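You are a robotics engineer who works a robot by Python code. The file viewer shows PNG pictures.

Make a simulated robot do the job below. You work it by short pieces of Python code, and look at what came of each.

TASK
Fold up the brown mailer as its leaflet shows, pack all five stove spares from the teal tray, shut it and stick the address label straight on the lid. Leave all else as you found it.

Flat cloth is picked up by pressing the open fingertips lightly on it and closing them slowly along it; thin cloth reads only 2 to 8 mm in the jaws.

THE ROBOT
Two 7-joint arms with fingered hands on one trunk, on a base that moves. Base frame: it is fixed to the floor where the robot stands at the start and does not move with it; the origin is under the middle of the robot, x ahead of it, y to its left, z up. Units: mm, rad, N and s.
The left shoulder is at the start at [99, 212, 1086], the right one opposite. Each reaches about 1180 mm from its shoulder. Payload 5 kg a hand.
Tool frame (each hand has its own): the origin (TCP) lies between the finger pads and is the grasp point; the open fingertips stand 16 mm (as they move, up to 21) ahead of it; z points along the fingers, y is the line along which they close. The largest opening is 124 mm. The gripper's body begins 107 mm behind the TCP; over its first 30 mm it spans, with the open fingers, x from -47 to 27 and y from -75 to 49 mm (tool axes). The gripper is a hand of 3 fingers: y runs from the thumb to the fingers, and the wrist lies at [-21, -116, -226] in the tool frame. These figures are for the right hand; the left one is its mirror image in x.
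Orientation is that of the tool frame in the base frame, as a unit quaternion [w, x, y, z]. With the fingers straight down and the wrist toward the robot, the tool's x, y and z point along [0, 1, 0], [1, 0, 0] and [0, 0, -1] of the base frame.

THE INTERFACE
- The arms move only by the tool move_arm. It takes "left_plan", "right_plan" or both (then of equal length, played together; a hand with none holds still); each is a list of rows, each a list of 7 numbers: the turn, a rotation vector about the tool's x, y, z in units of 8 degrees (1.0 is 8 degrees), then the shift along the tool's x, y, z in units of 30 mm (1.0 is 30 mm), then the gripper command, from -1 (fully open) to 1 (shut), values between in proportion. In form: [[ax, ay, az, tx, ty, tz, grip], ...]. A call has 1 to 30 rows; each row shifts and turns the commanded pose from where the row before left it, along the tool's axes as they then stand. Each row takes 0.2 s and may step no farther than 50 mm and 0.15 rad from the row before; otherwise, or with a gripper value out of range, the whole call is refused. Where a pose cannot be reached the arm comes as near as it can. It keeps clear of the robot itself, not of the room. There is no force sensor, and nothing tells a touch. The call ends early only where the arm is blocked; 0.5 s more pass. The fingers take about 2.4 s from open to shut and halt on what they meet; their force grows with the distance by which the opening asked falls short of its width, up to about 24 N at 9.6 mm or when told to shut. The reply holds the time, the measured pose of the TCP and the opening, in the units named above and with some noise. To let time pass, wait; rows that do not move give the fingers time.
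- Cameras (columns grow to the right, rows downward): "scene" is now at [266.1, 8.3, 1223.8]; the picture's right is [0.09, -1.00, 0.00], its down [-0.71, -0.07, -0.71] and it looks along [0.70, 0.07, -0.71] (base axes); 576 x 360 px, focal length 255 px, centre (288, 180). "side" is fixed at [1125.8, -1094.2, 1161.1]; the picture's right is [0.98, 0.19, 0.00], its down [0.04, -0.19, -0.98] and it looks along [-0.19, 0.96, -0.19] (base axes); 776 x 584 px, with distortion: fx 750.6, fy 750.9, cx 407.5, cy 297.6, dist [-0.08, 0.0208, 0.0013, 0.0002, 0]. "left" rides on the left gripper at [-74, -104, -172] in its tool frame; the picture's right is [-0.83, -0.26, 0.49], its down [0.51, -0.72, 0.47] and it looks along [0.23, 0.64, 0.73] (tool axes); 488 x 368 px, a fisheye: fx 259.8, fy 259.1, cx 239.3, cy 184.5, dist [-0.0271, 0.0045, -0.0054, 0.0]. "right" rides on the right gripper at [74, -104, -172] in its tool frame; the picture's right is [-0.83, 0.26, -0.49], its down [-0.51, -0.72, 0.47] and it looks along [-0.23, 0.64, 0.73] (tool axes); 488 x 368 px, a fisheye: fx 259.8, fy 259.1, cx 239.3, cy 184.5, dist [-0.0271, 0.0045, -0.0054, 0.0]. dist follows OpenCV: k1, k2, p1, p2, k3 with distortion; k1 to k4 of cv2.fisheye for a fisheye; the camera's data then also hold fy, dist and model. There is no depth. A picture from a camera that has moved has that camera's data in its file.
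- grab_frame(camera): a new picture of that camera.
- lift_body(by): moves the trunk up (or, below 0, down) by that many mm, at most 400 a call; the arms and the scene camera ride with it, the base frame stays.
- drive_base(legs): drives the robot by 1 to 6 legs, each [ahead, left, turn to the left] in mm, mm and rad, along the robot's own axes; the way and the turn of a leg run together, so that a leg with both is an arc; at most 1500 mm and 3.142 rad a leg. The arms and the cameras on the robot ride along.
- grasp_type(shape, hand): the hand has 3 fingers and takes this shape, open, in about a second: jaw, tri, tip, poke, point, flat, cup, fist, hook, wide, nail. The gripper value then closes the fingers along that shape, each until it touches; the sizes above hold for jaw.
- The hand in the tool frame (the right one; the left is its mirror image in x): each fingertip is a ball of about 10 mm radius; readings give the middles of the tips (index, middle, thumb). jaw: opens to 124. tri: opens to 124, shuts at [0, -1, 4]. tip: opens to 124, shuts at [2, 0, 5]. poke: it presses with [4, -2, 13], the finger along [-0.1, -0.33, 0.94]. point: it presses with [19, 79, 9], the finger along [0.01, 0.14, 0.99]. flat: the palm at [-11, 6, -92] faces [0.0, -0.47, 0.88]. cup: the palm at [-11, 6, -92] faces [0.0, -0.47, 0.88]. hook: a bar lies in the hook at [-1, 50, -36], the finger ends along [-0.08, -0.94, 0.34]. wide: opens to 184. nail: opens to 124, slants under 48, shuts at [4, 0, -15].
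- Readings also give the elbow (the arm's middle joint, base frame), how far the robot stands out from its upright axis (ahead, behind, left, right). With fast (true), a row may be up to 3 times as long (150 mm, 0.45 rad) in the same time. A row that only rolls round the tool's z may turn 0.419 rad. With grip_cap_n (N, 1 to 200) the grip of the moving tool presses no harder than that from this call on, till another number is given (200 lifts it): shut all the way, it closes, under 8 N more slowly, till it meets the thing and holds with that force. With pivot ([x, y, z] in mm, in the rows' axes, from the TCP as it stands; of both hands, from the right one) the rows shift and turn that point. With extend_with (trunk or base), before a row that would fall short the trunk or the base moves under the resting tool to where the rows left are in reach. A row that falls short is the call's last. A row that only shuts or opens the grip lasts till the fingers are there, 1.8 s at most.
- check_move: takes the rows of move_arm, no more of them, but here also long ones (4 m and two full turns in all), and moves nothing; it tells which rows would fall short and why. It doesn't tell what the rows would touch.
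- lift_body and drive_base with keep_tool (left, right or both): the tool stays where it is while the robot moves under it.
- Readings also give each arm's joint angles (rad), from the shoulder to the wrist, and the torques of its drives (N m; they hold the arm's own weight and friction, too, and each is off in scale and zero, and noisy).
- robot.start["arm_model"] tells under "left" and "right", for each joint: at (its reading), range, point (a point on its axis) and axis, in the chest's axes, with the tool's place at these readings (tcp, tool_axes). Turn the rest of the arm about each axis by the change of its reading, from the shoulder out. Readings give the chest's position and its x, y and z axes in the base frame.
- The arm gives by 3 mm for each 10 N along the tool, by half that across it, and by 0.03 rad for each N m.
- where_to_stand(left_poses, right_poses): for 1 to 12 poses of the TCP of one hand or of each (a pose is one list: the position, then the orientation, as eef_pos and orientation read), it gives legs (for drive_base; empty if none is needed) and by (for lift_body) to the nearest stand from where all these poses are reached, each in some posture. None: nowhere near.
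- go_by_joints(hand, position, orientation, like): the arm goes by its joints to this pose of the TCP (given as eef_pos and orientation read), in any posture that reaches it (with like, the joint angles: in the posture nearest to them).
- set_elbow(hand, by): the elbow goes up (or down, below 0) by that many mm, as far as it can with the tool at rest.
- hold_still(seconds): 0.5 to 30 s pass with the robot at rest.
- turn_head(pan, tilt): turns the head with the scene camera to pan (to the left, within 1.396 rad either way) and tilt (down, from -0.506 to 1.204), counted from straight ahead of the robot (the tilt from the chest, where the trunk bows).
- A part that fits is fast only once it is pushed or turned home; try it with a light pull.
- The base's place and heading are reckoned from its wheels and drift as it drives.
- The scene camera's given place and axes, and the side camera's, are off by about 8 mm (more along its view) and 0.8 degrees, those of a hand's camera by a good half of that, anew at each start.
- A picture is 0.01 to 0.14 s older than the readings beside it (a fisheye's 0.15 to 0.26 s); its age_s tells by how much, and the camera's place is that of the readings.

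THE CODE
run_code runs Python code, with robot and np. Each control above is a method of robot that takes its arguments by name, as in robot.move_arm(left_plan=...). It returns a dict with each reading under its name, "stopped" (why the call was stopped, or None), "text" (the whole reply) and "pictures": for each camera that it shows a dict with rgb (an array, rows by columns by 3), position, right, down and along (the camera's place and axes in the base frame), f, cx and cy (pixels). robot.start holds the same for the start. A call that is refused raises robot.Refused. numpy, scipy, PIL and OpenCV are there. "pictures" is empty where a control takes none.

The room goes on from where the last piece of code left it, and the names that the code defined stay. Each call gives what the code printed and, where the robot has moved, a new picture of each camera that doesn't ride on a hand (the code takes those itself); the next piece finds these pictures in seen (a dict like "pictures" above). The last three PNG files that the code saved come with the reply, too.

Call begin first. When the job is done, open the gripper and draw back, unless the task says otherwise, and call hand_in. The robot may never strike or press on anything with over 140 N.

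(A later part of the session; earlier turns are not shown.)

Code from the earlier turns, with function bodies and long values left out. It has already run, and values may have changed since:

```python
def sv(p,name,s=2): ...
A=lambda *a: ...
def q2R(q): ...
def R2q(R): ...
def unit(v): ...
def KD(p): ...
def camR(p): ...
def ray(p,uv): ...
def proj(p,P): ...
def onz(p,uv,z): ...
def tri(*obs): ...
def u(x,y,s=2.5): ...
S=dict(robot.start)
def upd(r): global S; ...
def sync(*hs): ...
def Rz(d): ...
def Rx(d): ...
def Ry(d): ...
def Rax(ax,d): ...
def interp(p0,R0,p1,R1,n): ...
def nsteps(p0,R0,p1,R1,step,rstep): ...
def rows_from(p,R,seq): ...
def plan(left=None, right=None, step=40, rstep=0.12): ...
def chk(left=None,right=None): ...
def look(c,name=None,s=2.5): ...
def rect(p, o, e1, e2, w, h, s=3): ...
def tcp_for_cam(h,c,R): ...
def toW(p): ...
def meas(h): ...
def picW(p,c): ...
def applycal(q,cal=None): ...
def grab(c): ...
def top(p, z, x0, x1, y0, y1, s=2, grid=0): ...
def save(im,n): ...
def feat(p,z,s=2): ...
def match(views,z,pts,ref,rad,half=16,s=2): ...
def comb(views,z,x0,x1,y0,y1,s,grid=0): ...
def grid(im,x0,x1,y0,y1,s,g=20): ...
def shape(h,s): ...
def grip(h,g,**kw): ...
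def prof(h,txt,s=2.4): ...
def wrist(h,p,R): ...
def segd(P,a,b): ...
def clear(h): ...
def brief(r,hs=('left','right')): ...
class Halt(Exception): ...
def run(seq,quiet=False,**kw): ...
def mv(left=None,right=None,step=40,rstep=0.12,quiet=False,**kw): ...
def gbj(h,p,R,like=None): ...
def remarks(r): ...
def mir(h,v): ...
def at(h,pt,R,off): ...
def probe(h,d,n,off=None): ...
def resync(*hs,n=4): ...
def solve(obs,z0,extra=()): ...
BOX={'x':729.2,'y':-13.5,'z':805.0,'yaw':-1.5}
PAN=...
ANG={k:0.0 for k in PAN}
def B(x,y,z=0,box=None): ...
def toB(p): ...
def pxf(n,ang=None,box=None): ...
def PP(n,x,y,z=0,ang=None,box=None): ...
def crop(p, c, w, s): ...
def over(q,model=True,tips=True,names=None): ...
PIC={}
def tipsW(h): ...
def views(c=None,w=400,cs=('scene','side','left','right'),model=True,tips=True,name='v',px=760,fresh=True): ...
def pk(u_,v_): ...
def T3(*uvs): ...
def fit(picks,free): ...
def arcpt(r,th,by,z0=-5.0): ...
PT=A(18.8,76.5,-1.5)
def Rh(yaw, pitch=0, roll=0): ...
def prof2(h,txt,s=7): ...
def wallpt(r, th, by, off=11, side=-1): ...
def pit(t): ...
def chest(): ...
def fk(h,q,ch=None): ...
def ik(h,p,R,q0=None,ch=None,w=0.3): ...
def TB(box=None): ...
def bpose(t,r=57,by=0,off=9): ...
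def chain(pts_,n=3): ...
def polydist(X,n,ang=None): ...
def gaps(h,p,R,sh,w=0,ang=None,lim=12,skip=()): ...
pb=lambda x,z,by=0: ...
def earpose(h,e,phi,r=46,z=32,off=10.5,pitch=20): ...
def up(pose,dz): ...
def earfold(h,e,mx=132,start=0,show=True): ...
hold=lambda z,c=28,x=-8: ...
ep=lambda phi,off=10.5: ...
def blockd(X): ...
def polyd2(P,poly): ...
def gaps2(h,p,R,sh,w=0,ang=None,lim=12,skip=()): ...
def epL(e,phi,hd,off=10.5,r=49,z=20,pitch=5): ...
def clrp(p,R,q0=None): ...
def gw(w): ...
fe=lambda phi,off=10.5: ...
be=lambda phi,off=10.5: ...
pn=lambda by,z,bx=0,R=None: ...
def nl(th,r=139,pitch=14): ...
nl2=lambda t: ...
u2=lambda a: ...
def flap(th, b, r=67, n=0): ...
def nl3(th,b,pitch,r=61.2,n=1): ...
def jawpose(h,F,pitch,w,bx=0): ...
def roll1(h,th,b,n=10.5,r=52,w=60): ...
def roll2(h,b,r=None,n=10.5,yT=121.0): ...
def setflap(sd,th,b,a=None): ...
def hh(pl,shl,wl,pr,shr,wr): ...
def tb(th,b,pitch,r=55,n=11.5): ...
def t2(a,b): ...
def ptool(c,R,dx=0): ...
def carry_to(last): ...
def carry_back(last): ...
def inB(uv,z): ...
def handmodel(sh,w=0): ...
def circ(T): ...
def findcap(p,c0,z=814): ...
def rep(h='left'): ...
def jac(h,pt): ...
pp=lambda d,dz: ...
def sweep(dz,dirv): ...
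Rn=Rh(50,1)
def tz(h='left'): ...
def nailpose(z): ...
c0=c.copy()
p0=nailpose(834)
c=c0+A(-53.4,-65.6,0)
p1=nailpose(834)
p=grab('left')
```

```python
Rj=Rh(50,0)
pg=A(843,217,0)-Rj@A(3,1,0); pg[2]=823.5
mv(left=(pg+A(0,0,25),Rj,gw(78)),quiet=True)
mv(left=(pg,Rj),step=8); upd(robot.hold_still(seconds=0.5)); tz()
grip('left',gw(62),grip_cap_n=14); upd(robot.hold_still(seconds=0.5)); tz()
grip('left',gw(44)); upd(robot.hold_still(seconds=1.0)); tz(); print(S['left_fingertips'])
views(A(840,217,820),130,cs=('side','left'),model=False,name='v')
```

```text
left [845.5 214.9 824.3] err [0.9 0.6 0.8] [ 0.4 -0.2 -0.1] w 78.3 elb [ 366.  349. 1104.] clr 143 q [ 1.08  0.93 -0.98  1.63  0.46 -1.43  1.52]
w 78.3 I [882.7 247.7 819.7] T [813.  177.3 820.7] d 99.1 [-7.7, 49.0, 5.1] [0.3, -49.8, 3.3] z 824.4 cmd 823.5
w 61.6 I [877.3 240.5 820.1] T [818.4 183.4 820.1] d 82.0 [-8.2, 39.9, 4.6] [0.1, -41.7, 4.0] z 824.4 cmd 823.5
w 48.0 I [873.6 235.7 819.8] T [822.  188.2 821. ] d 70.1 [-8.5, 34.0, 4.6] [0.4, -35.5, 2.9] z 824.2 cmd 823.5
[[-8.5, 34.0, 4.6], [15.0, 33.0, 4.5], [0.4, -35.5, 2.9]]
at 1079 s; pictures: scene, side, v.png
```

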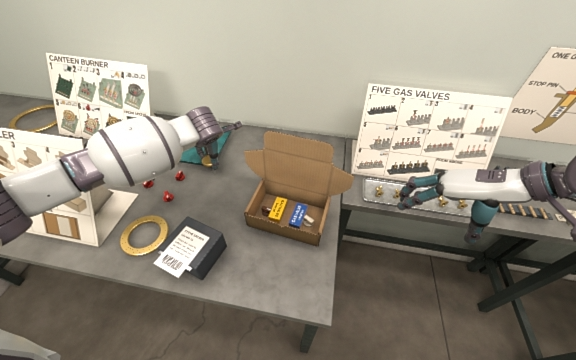

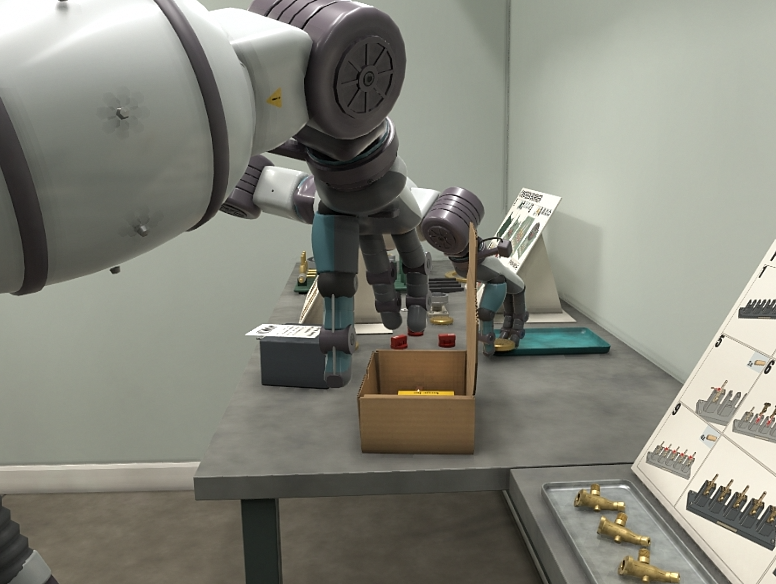

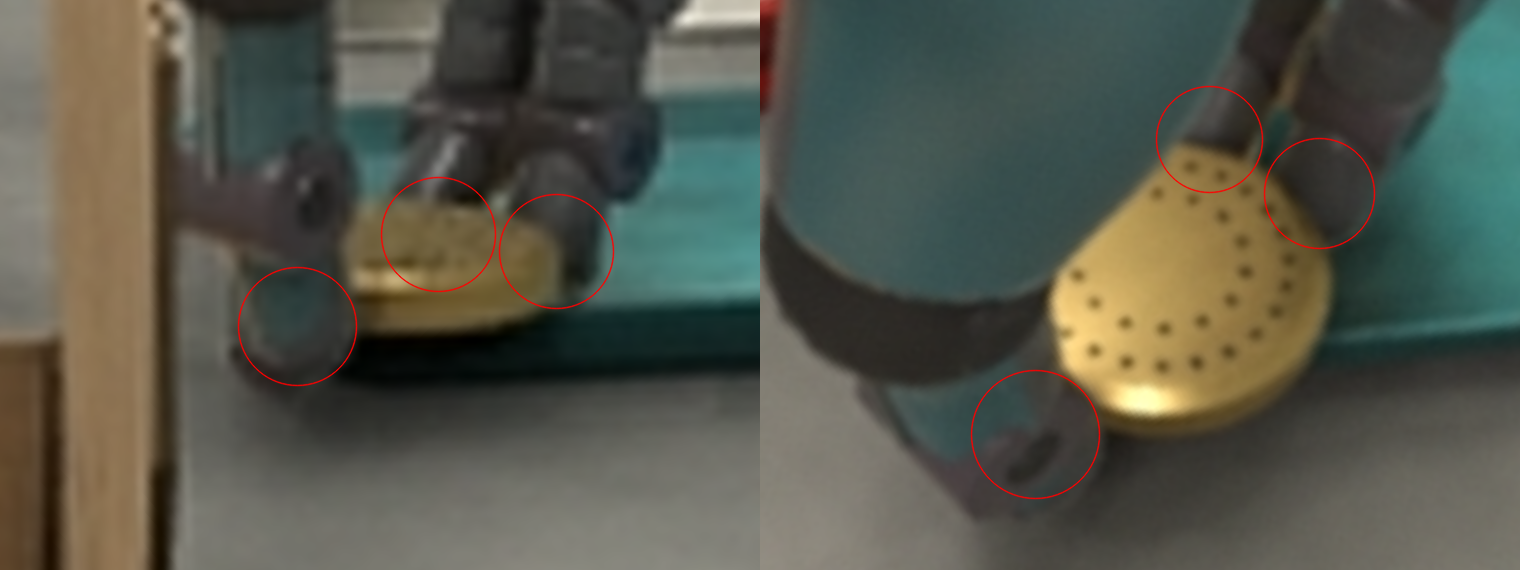

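```python
grip('left',gw(38),grip_cap_n=18); upd(robot.hold_still(seconds=0.5)); tz()
mv(left=(pg+A(0,0,10),Rj),step=3,quiet=True); tz()
mv(left=(pg+A(0,0,25),Rj),step=6,quiet=True); upd(robot.hold_still(seconds=2)); tz(); print(S['left_fingertips'])
views(A(840,217,840),130,cs=('side','left'),model=False,name='v')
```

```text
w 47.4 I [873.3 234.8 819.3] T [822.4 189.1 820.6] d 68.5 [-8.9, 33.1, 4.9] [0.6, -34.7, 3.1] z 824.0 cmd 823.5
w 47.4 I [872.6 235.  828.3] T [821.7 189.2 829.6] d 68.5 [-8.9, 33.1, 4.9] [0.6, -34.7, 3.1] z 833.0 cmd 833.5
w 47.4 I [873.1 234.4 843.2] T [822.2 188.6 844.5] d 68.5 [-8.9, 33.1, 4.9] [0.6, -34.7, 3.1] z 847.9 cmd 848.5
[[-8.9, 33.1, 4.9], [15.2, 31.9, 4.9], [0.6, -34.7, 3.1]]
at 1087 s; pictures: scene, side, v.png
```

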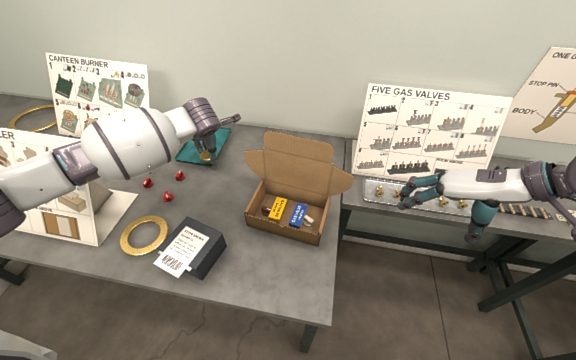

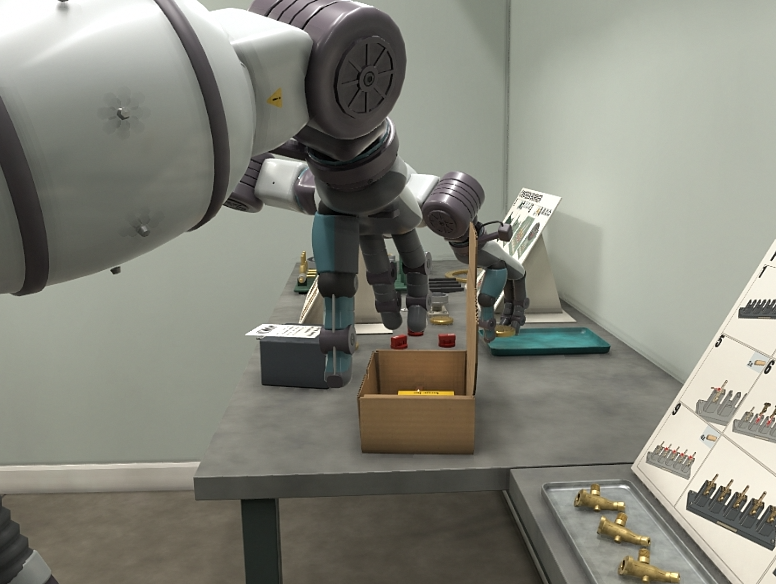

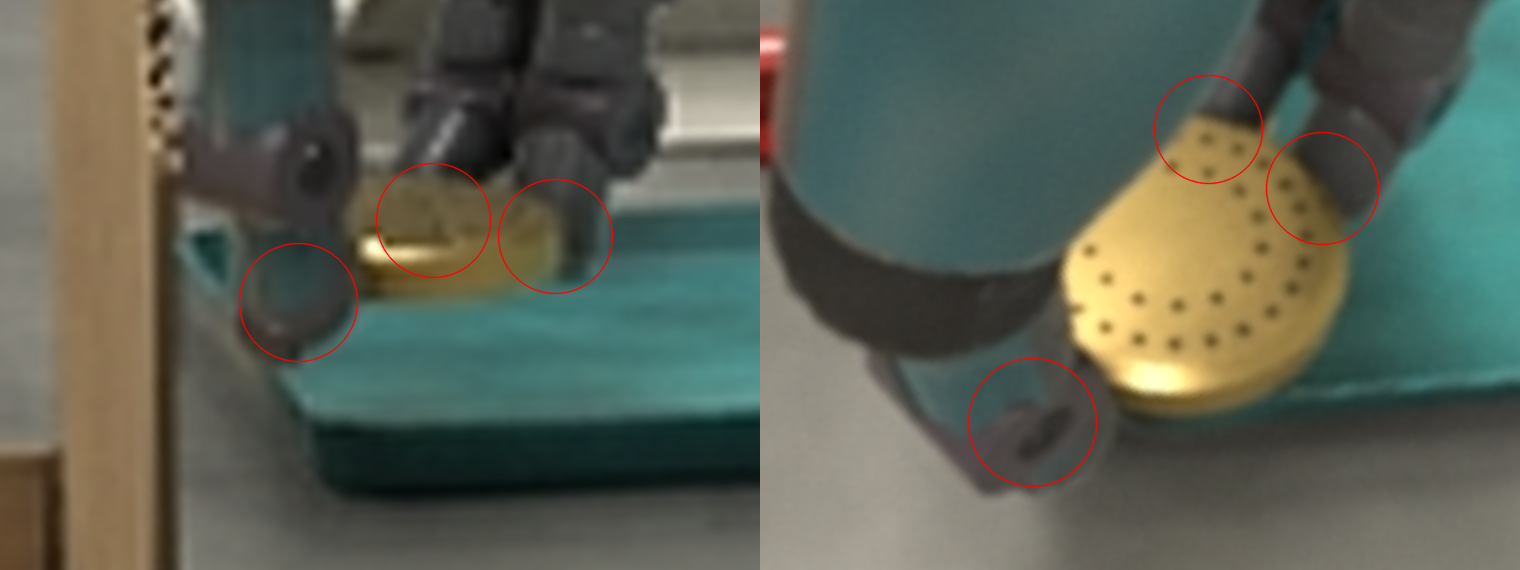

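```python
path=[(A(845,215,935),Rh(50)),(A(790,190,940),Rh(15)),(A(710,110,940),Rh(-40)),(A(680,20,935),Rh(-85))]
q=S['left_joint angles']
for w in path:
    mv(left=w,step=25,rstep=0.10)
    if clear('left')<95 or S['left_gripper_width']<45: break
print(BOX, B(0,4,100))
```

```text
left [846.3 215.3 934.6] err [ 1.3  0.3 -0.4] [ 0.4 -0.2 -0.1] w 47.2 elb [ 375.  365. 1144.] clr 157 q [ 1.19  0.99 -0.94  1.74  0.56 -1.57  1.46]
left [789.5 190.2 939.4] err [-0.5  0.2 -0.6] [ 0.3 -0.5  0.3] w 46.7 elb [ 301.  415. 1185.] clr 173 q [ 1.12  1.2  -0.95  1.94  0.72 -1.17  1.04]
left [711.  109.1 939.4] err [ 1.  -0.9 -0.6] [0.  0.  0.2] w 46.3 elb [ 263.  438. 1221.] clr 178 q [ 1.12  1.31 -1.02  2.    1.35 -0.82 -0.06]
left [680.2  19.  935. ] err [ 0.2 -1.   0. ] [ 0.3 -0.3  0. ] w 46.3 elb [ 336.  398. 1177.] clr 181 q [ 1.2   1.12 -1.03  1.92  1.74 -1.11 -0.88]
{'x': 691.30256983017, 'y': -115.92560340221874, 'z': 805, 'yaw': -3.8913061121798536, 'pitch': 0, 'roll': 0} [ 691.574 -111.935  905.   ]
at 1097 s; pictures: scene, side
```

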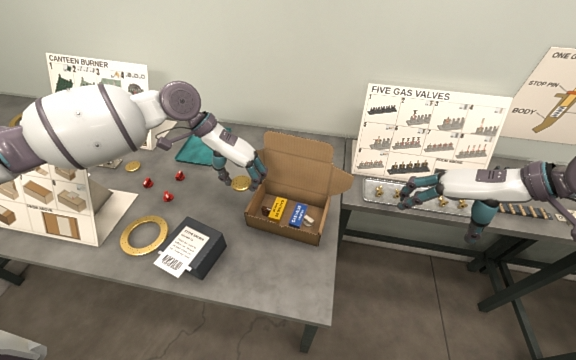

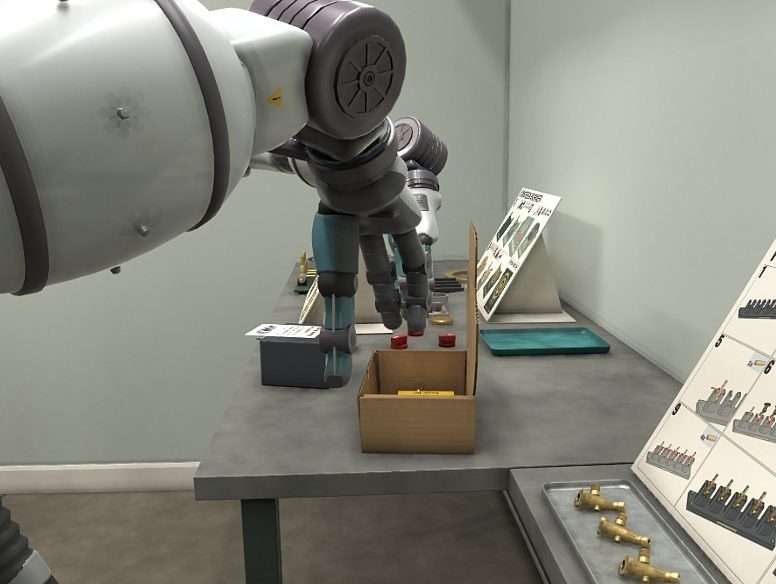

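```python
Rb=Rh(BOX['yaw']-90)
mv(left=(B(-6,5,125),Rb),step=25,rstep=0.1)
mv(left=(B(-6,5,65),Rb),step=15); tz()
views(B(0,5,40),260,cs=('scene','left'),model=True,name='v')
p=PIC['left']; save(top(p,805+27,620,770,-230,0,s=5,grid=10),'t')
```

```text
left [ 687.1 -112.3  928.8] err [ 1.4 -1.8 -1.2] [ 0.3 -0.2  0.3] w 46.0 elb [ 419.  331. 1132.] clr 190 q [ 1.26  0.88 -1.1   1.9   1.62 -1.18 -0.79]
left [ 687.7 -111.6  868.9] err [ 2.  -1.1 -1.1] [ 0.2 -0.1  0.3] w 46.1 elb [ 410.  323. 1107.] clr 185 q [ 1.2   0.86 -1.13  1.85  1.59 -1.12 -0.86]
w 46.1 I [ 676.4 -143.4  864.1] T [690.4 -77.  865.9] d 67.9 [-9.2, 32.5, 4.7] [0.6, -34.7, 3.1] z 868.9 cmd 870.0
at 1102 s; pictures: scene, side, v.png, t.png
```

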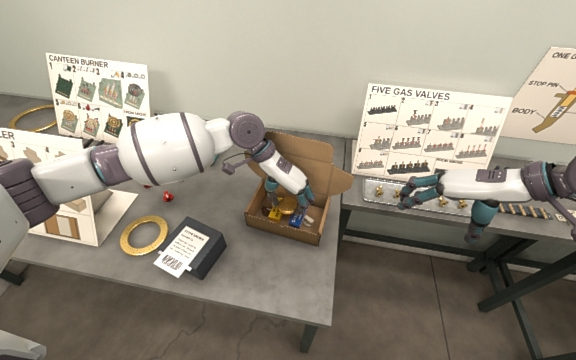

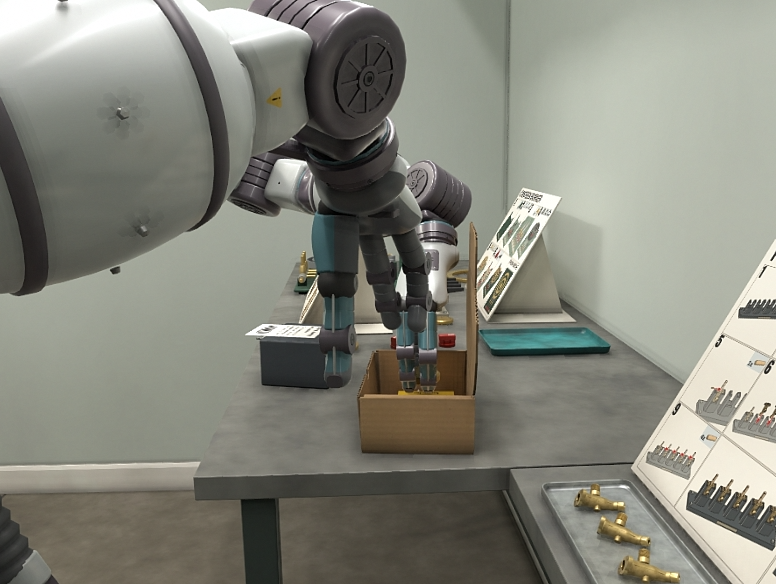

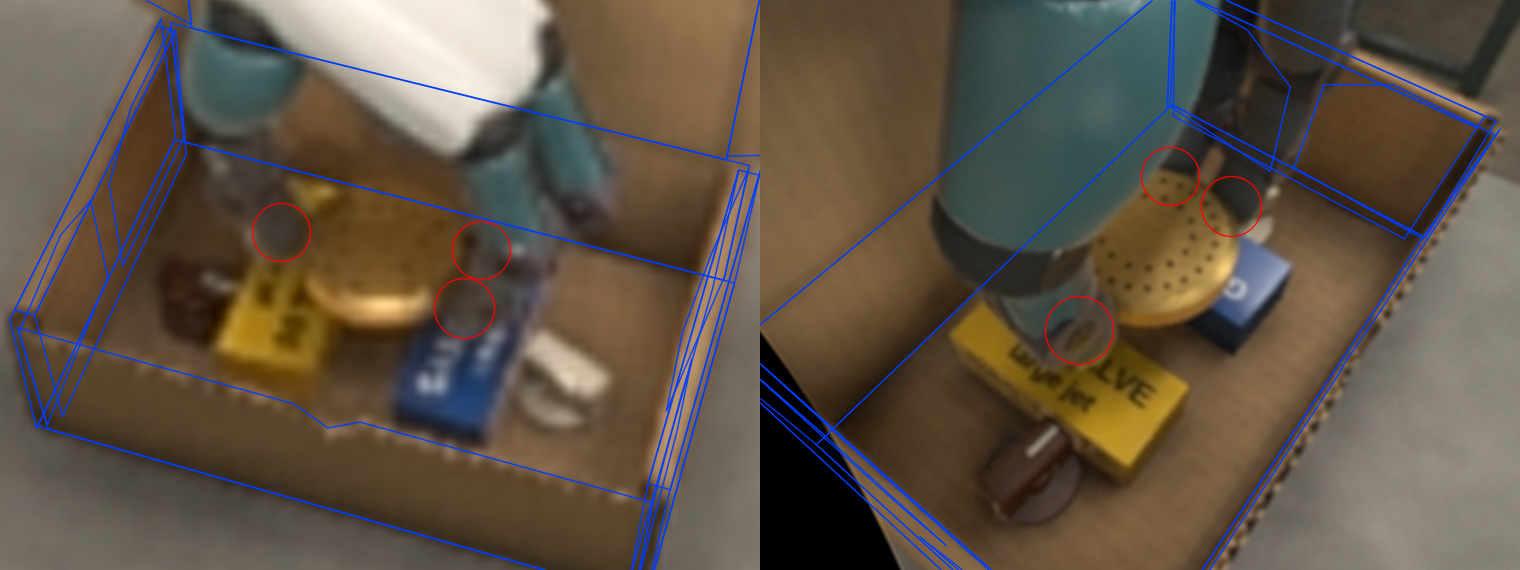

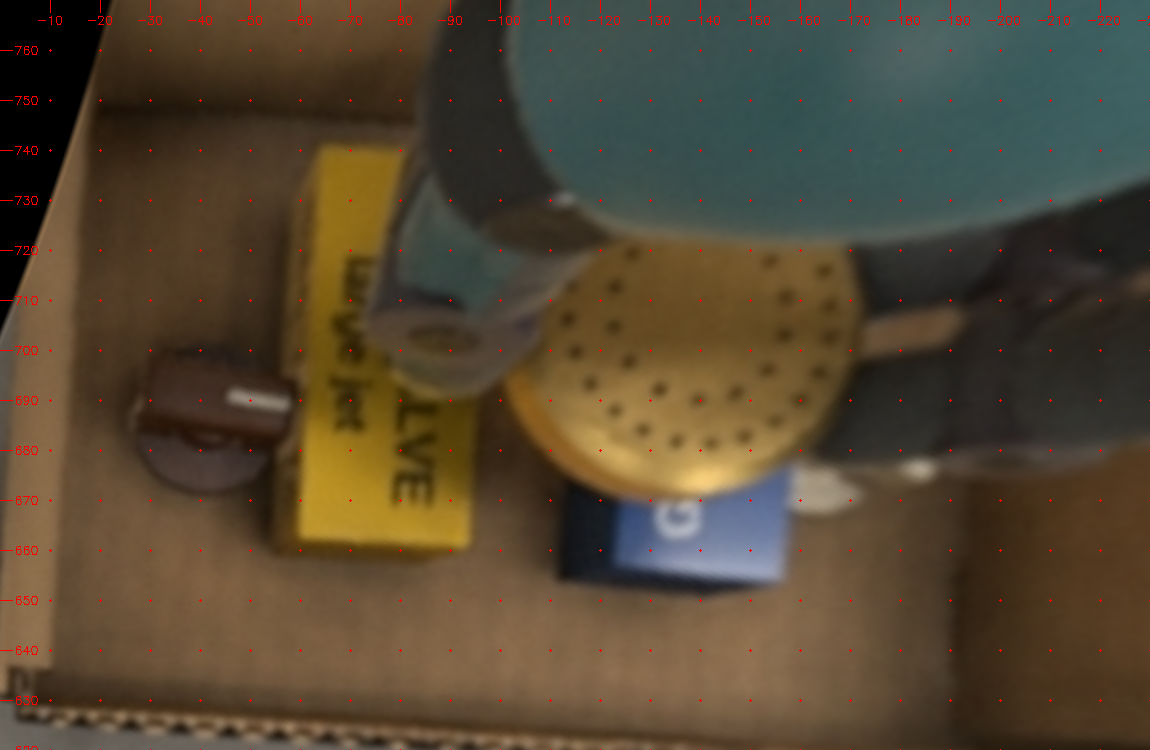

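```python
mv(left=(B(-6,5.5,45.5),Rb),step=6); upd(robot.hold_still(seconds=0.5)); tz()
grip('left',gw(44),grip_cap_n=200); upd(robot.hold_still(seconds=0.5)); tz()
grip('left',gw(49)); upd(robot.hold_still(seconds=0.7)); tz()
grip('left',gw(53)); upd(robot.hold_still(seconds=0.7)); tz()
grip('left',gw(62)); upd(robot.hold_still(seconds=0.5)); tz()
mv(left=(B(-6,5.5,125),Rb),step=15)
views(B(0,5,40),260,cs=('scene','left'),model=False,name='v')
```

```text
left [ 687.1 -110.4  849.6] err [ 1.4 -0.4 -0.9] [ 0.2 -0.1  0.3] w 46.1 elb [ 408.  321. 1102.] clr 185 q [ 1.18  0.85 -1.13  1.83  1.57 -1.1  -0.88]
w 46.1 I [ 675.8 -141.4  845.1] T [688.6 -75.  844.8] d 67.6 [-9.3, 31.3, 4.6] [-0.7, -35.7, 5.2] z 849.9 cmd 850.5
w 46.6 I [ 677.1 -142.7  845.2] T [690.2 -73.6 846.1] d 70.3 [-8.0, 32.6, 4.5] [0.9, -37.1, 3.9] z 849.9 cmd 850.5
w 48.8 I [ 676.2 -143.9  844.7] T [688.6 -74.3 846.1] d 70.7 [-8.8, 33.9, 4.9] [-0.7, -36.3, 3.8] z 849.8 cmd 850.5
w 51.4 I [ 677.1 -145.2  843.8] T [688.7 -73.4 845.8] d 72.8 [-7.8, 35.1, 5.9] [-0.6, -37.3, 4.2] z 849.9 cmd 850.5
w 59.8 I [ 676.9 -151.3  844.8] T [689.5 -68.5 846.3] d 83.8 [-7.7, 41.2, 4.9] [-0.1, -42.2, 3.8] z 849.9 cmd 850.5
left [ 687.7 -111.1  929.4] err [ 2.  -1.  -0.6] [ 0.2 -0.3  0.4] w 59.8 elb [ 418.  328. 1132.] clr 191 q [ 1.26  0.88 -1.1   1.9   1.62 -1.18 -0.8 ]
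at 1114 s; pictures: scene, side, v.png
```

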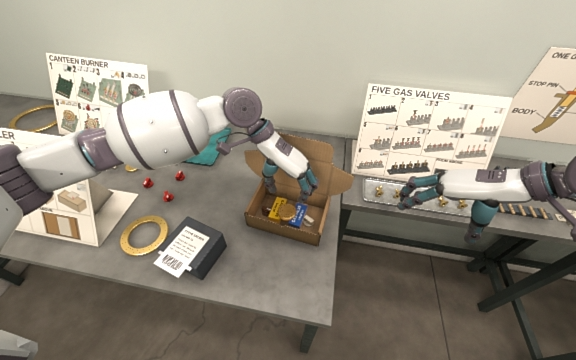

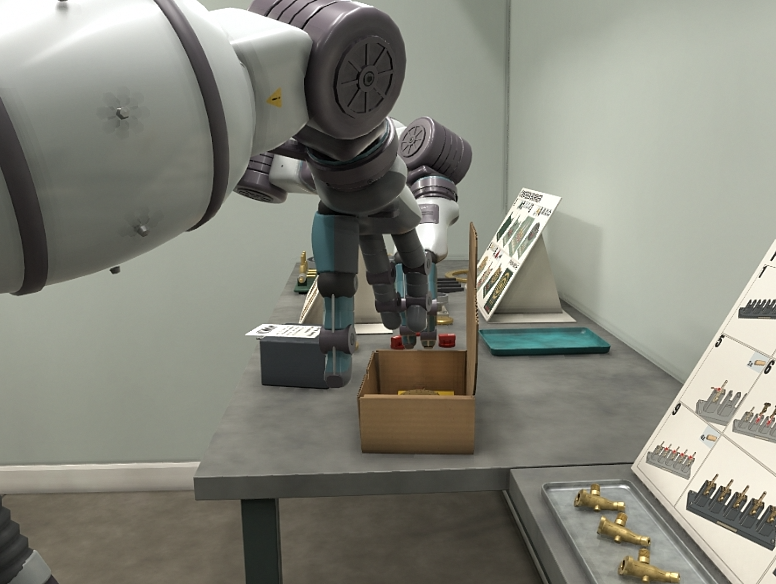

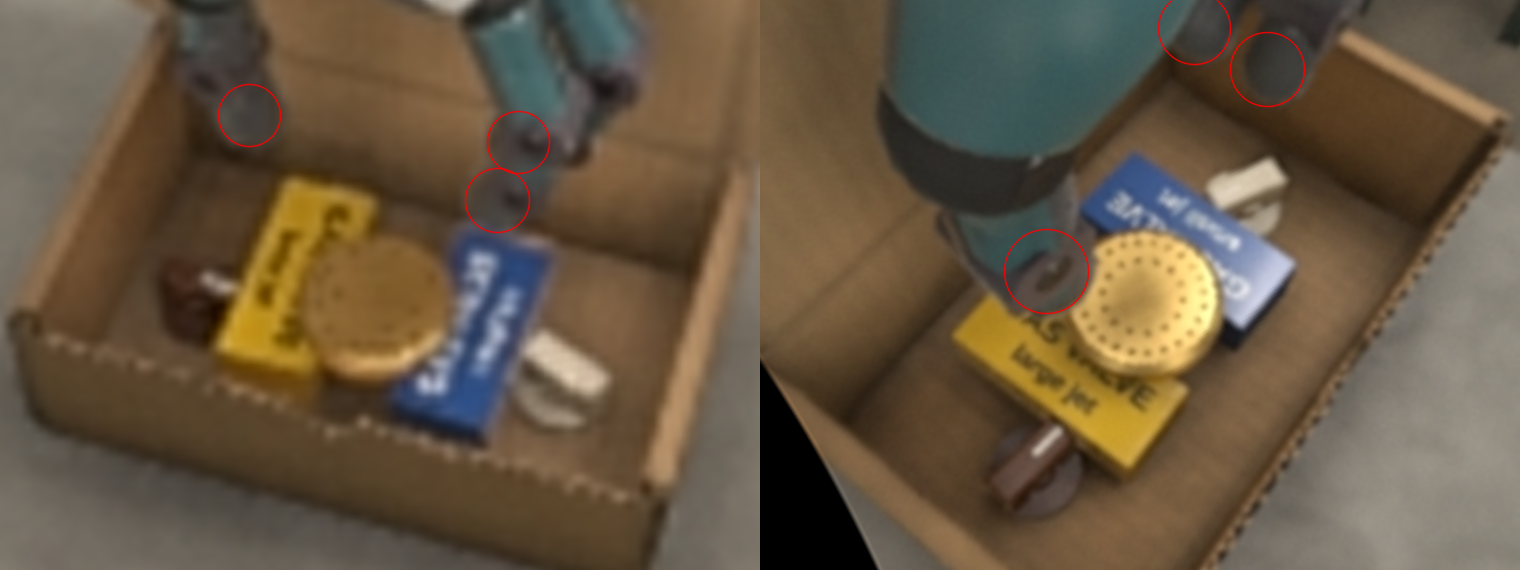

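```python
mv(left=[(B(-6,60,150),Rb),(A(600,120,1010),Rh(-70,5))])
print(PAN); print(ANG)
```

```text
left [ 601.3  119.4 1007.4] err [ 1.3 -0.6 -2.6] [ 0.2 -0.3  0.3] w 60.0 elb [ 190.  459. 1299.] clr 192 q [ 1.08  1.54 -0.94  2.12  2.   -0.86 -0.89]
{'base': (None, None, None, [(-67, -109), (67, -109), (67, 109), (-67, 109)]), 'front': ('base', (-67, 0), (0, 1), [(-67, -105), (-136, -105), (-136, -11), (-126, 0), (-136, 11), (-136, 105), (-67, 105)]), 'back': ('base', (67, 0), (0, -1), [(67, -105), (135, -105), (135, 105), (67, 105)]), 'lid': ('back', (135, 0), (0, -1), [(135, -97), (263, -97), (263, 97), (135, 97)]), 'tuck': ('lid', (263, 0), (0, -1), [(263, -93), (312, -93), (328, -77), (328, 77), (312, 93), (263, 93)]), 'feL': ('front', (0, 105), (1, 0), [(-70, 105), (-70, 168), (-119, 168), (-133, 144), (-133, 105)]), 'beL': ('back', (0, 105), (1, 0), [(70, 105), (70, 168), (119, 168), (133, 144), (133, 105)]), 'wingL': ('lid', (0, 97), (1, 0), [(137, 97), (146, 118), (165, 139), (194, 157), (238, 157), (258, 97)]), 'outL': ('base', (0, 109), (1, 0), [(-68, 109), (-68, 177), (68, 177), (68, 109)]), 'ridL': ('outL', (0, 177), (1, 0), [(-64, 177), (-64, 184), (64, 184), (64, 177)]), 'inL': ('ridL', (0, 184), (1, 0), [(-64, 184), (-61, 251), (61, 251), (64, 184)]), 'feR': ('front', (0, -105), (-1, 0), [(-70, -105), (-70, -168), (-119, -168), (-133, -144), (-133, -105)]), 'beR': ('back', (0, -105), (-1, 0), [(70, -105), (70, -168), (119, -168), (133, -144), (133, -105)]), 'wingR': ('lid', (0, -97), (-1, 0), [(137, -97), (146, -118), (165, -139), (194, -157), (238, -157), (258, -97)]), 'outR': ('base', (0, -109), (-1, 0), [(-68, -109), (-68, -177), (68, -177), (68, -109)]), 'ridR': ('outR', (0, -177), (-1, 0), [(-64, -177), (-64, -184), (64, -184), (64, -177)]), 'inR':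 ('ridR', (0, -184), (-1, 0), [(-64, -184), (-61, -251), (61, -251), (64, -184)])}
{'base': 0.0, 'front': 87, 'back': 90, 'lid': 0, 'tuck': 0.0, 'feL': 88, 'beL': 90, 'wingL': 0.0, 'outL': 90, 'ridL': 90.0, 'inL': 90.0, 'feR': 91, 'beR': 96, 'wingR': 0.0, 'outR': 90, 'ridR': 90.0, 'inR': 90.0}
at 1119 s; pictures: scene, side
```

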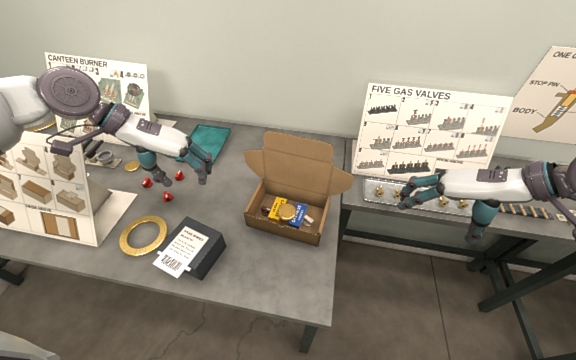

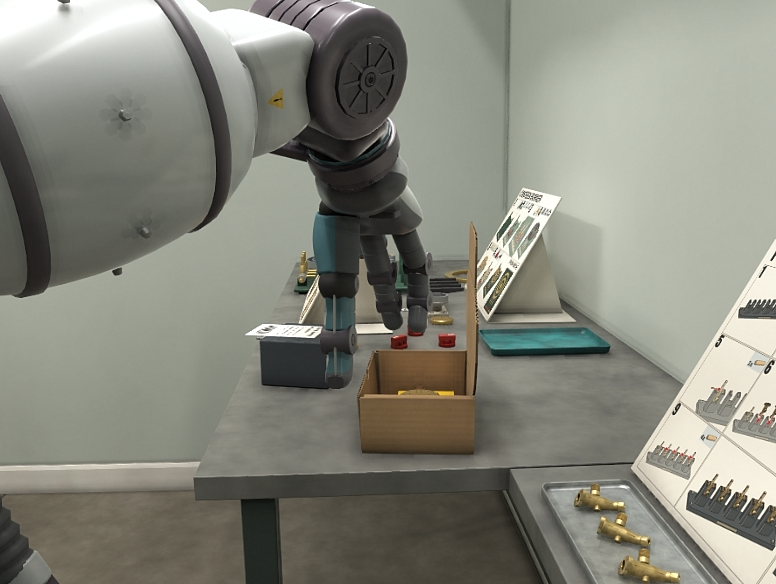

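```python
views(B(40,0,130),460,name='v')
import glob,os
print(sorted(glob.glob('*.png'),key=os.path.getmtime))
print(os.getcwd())
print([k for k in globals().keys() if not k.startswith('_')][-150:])
```

```text
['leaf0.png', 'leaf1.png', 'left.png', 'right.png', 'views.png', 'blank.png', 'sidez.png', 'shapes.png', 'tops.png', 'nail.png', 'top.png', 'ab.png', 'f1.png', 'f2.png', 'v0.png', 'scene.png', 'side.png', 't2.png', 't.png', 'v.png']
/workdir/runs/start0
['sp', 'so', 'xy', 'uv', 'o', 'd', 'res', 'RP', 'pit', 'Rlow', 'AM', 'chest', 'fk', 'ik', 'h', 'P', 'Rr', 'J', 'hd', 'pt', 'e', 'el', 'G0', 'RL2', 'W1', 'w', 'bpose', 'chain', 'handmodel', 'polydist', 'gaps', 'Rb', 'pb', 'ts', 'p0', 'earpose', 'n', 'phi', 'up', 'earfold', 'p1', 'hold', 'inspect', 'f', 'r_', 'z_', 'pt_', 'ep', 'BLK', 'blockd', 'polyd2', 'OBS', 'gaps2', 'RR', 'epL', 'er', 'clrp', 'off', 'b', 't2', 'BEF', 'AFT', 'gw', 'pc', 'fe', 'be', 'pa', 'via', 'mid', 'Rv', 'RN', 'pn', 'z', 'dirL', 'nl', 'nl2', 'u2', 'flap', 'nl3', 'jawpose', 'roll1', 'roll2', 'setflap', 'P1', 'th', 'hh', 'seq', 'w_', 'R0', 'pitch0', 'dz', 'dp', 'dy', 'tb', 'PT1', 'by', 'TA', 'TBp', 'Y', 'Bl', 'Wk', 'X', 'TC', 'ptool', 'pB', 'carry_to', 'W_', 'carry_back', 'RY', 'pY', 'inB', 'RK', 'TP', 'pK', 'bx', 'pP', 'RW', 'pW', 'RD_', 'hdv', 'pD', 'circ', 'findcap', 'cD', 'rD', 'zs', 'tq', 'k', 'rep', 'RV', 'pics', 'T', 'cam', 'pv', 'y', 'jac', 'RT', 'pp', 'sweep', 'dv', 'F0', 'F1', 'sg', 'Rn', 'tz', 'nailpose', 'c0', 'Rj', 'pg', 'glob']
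at 1121 s; pictures: v.png
```

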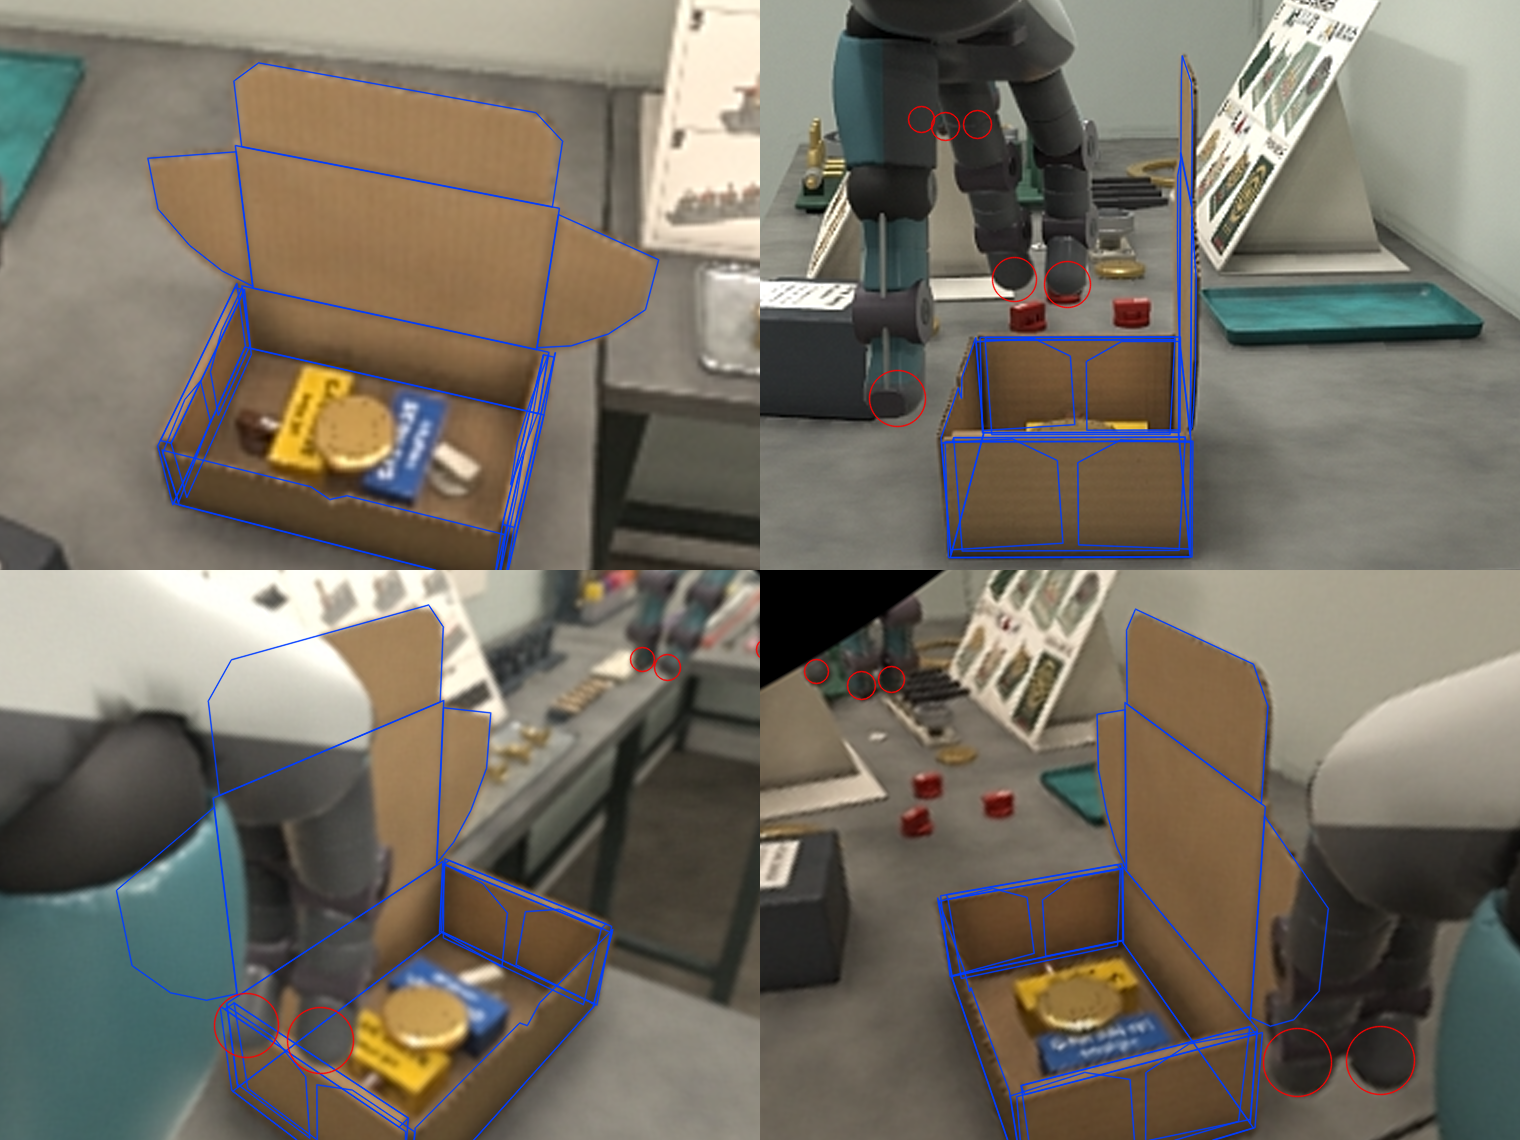

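View /workdir/runs/start0/leaf1.png

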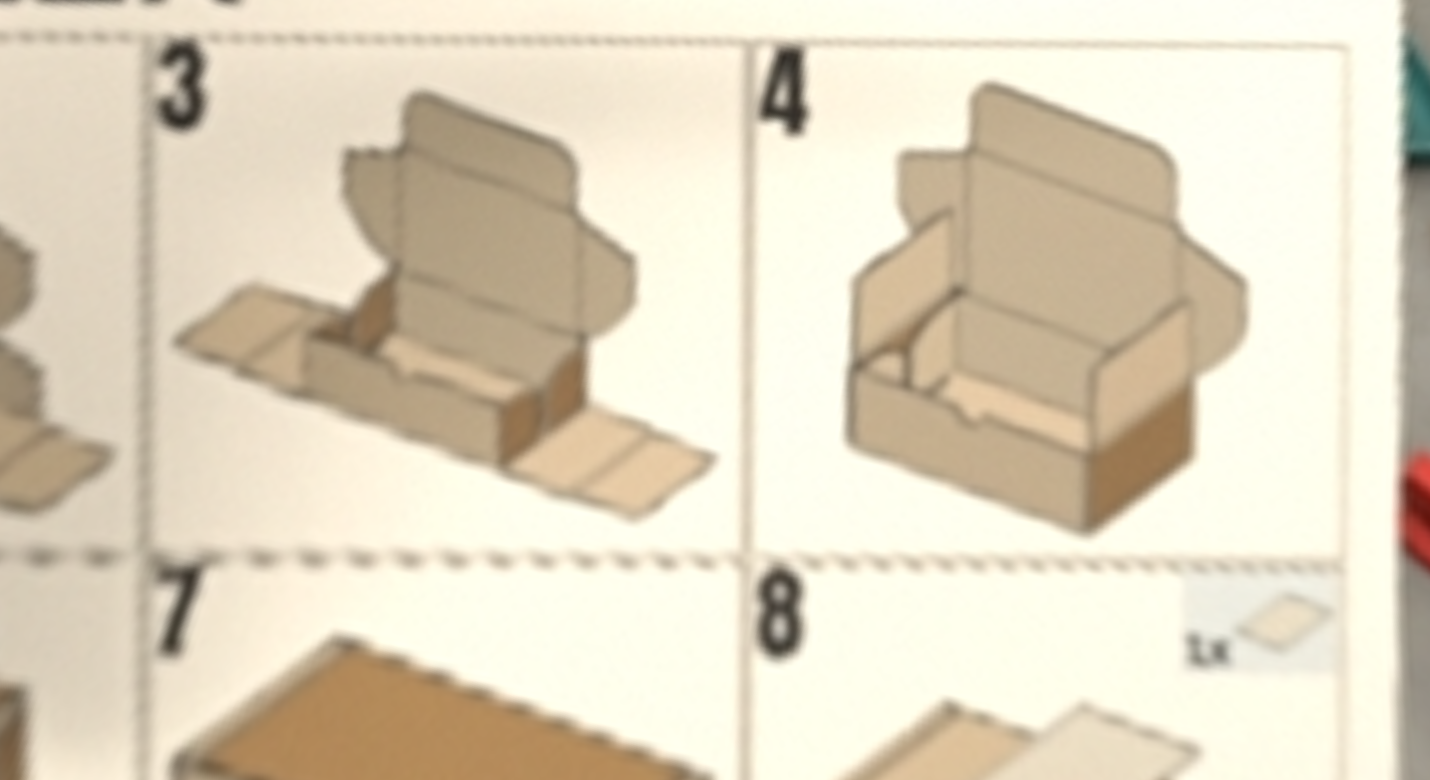

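View /workdir/runs/start0/leaf0.png

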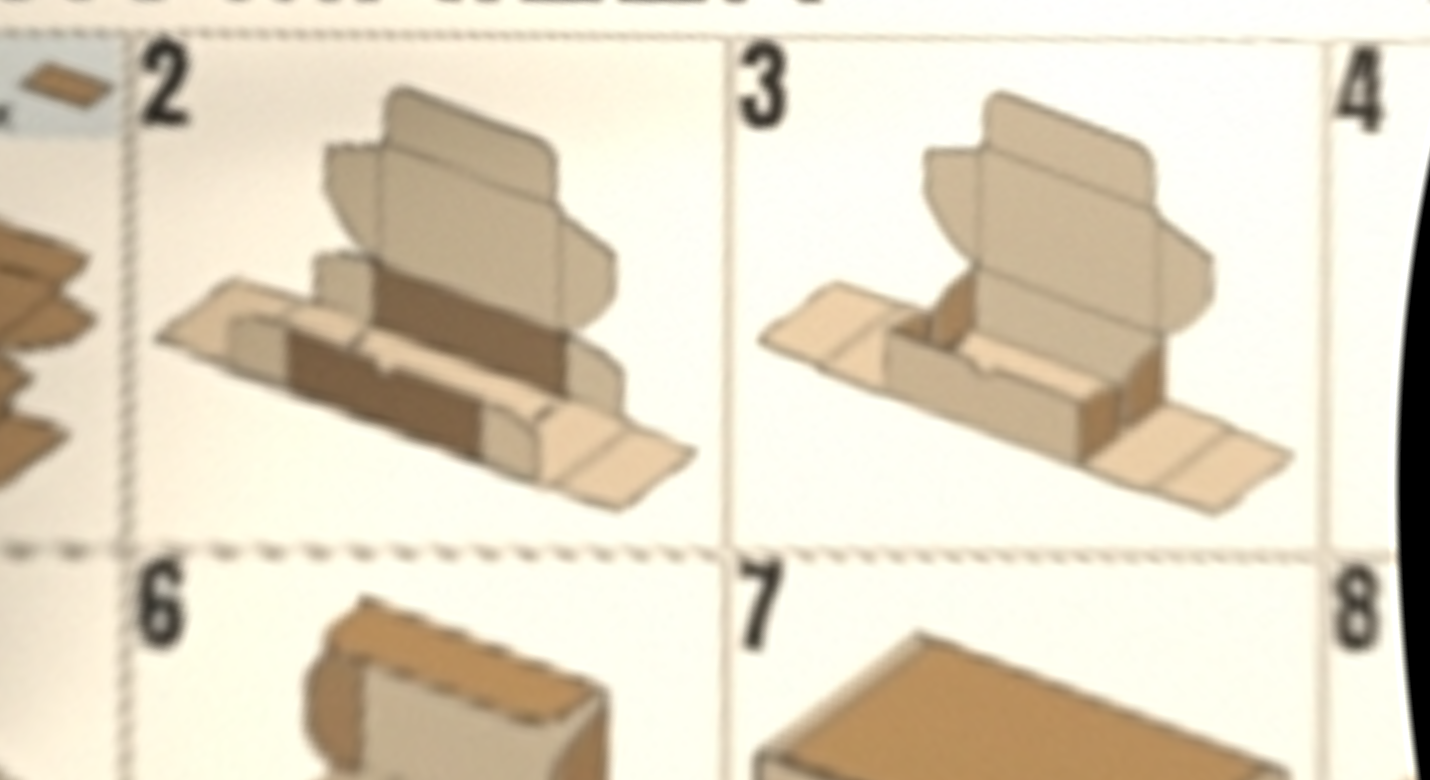

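```python
def wingpose(h,th,r=46,zf=225,pitch=15):
    s=1 if h=='left' else -1; n='wingL' if s>0 else 'wingR'
    a=dict(ANG); a[n]=th
    off=np.interp(th,[0,60,90],[11.5,12,13])
    hd=-s*np.interp(th,[0,70,125],[90,85,55])+BOX['yaw']
    R=Rh(hd,pitch); return at(h,PP(n,zf,s*(97+r),-off,a),R,PT),R,a
def lidhold(by,z=172): 
    R=Rh(BOX['yaw']); return B(67,by,z),R
HL=lidhold(15)
print('hold',gaps2('left',*HL,'jaw',3,skip=('lid',)))
q=S['right_joint angles']
for th in (-14,0,30,60,90,110,125):
    p,R,a=wingpose('right',th); a['wingR']=max(th,0); q,er,el=ik('right',p,R,q)
    print(th,p.round(0),gaps2('right',p,R,'point',0,a),'hh',hh(HL,'jaw',3,(p,R),'point',0),round(er,1),q.round(2),el.round(0))
r=chk(left=[(A(600,60,1110),Rh(-40,0)),(B(67,15,300),HL[1]),HL])
print(clrp(*HL))
```

```text
hold {'thumb/tuck': 9}
-14 [ 785. -335.  942.] {'index/wingR': 12} hh 124 0.0 [ 1.01  0.64 -0.61  1.65  1.61 -1.3  -0.93] [ 416. -710. 1023.]
0 [ 774. -339.  942.] {'index/wingR': 1} hh 128 0.0 [ 0.99  0.66 -0.6   1.68  1.61 -1.3  -0.92] [ 407. -718. 1022.]
30 [ 747. -337.  942.] {'index/wingR': 2} hh 131 0.0 [ 0.94  0.7  -0.59  1.78  1.58 -1.25 -0.85] [ 385. -733. 1018.]
60 [ 724. -324.  942.] {'index/wingR': 3} hh 124 0.0 [ 0.9   0.71 -0.59  1.87  1.53 -1.21 -0.77] [ 370. -739. 1013.]
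90 [ 698. -303.  942.] {'index/wingR': 4} hh 109 0.0 [ 0.8   0.72 -0.56  2.03  1.3  -1.11 -0.48] [ 338. -743.  995.]
110 [ 683. -283.  942.] {'index/wingR': 4} hh 94 0.0 [ 0.72  0.68 -0.54  2.15  1.04 -1.1  -0.2 ] [ 317. -728.  970.]
125 [ 676. -268.  942.] {'index/wingR': 4} hh 81 0.0 [ 0.67  0.62 -0.53  2.21  0.82 -1.15 -0.02] [ 306. -705.  947.]
every row is in reach
left fingertips at the last pose, as now bent (base frame): [[1068.0, -137.0, 970.0], [1065.0, -113.0, 971.0], [985.0, -141.0, 971.0]]
(189, np.float64(0.0), array([ 1.13,  0.74, -0.89,  2.12,  0.58, -1.55,  0.94]))
at 1124 s; pictures: scene, side
```

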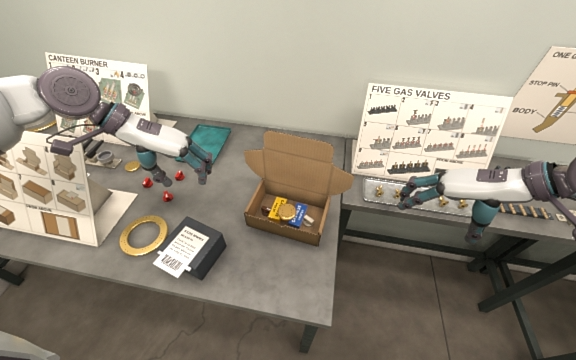

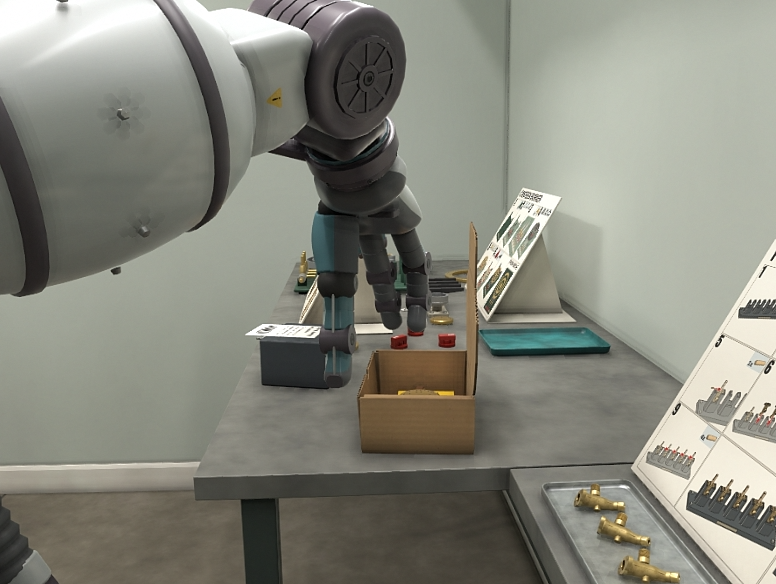

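```python
HL=lidhold(15,176)
mv(left=[(A(620,60,1120),Rh(-40,0),gw(50)),(B(67,15,300),HL[1])])
resync('left',n=2)
mv(left=(B(67,15,225),HL[1]),step=20)
views(B(60,0,200),360,cs=('side','right'),name='v')
```

```text
left [ 758.4 -107.4 1100.6] err [-0.7 -1.8 -4.4] [-0.  -0.3  0.1] w 50.1 elb [ 474.  301. 1174.] clr 192 q [ 1.45  0.79 -1.    2.14  0.83 -1.63  1.04]
resync left [-0.7 -2.2 -4.5]
left [ 760.7 -103.6 1032.7] err [1.5 1.9 2.7] [0.  0.2 0.1] w 50.1 elb [ 454.  307. 1151.] clr 193 q [ 1.36  0.81 -1.06  2.13  0.74 -1.53  1.05]
at 1133 s; pictures: scene, side, v.png
```

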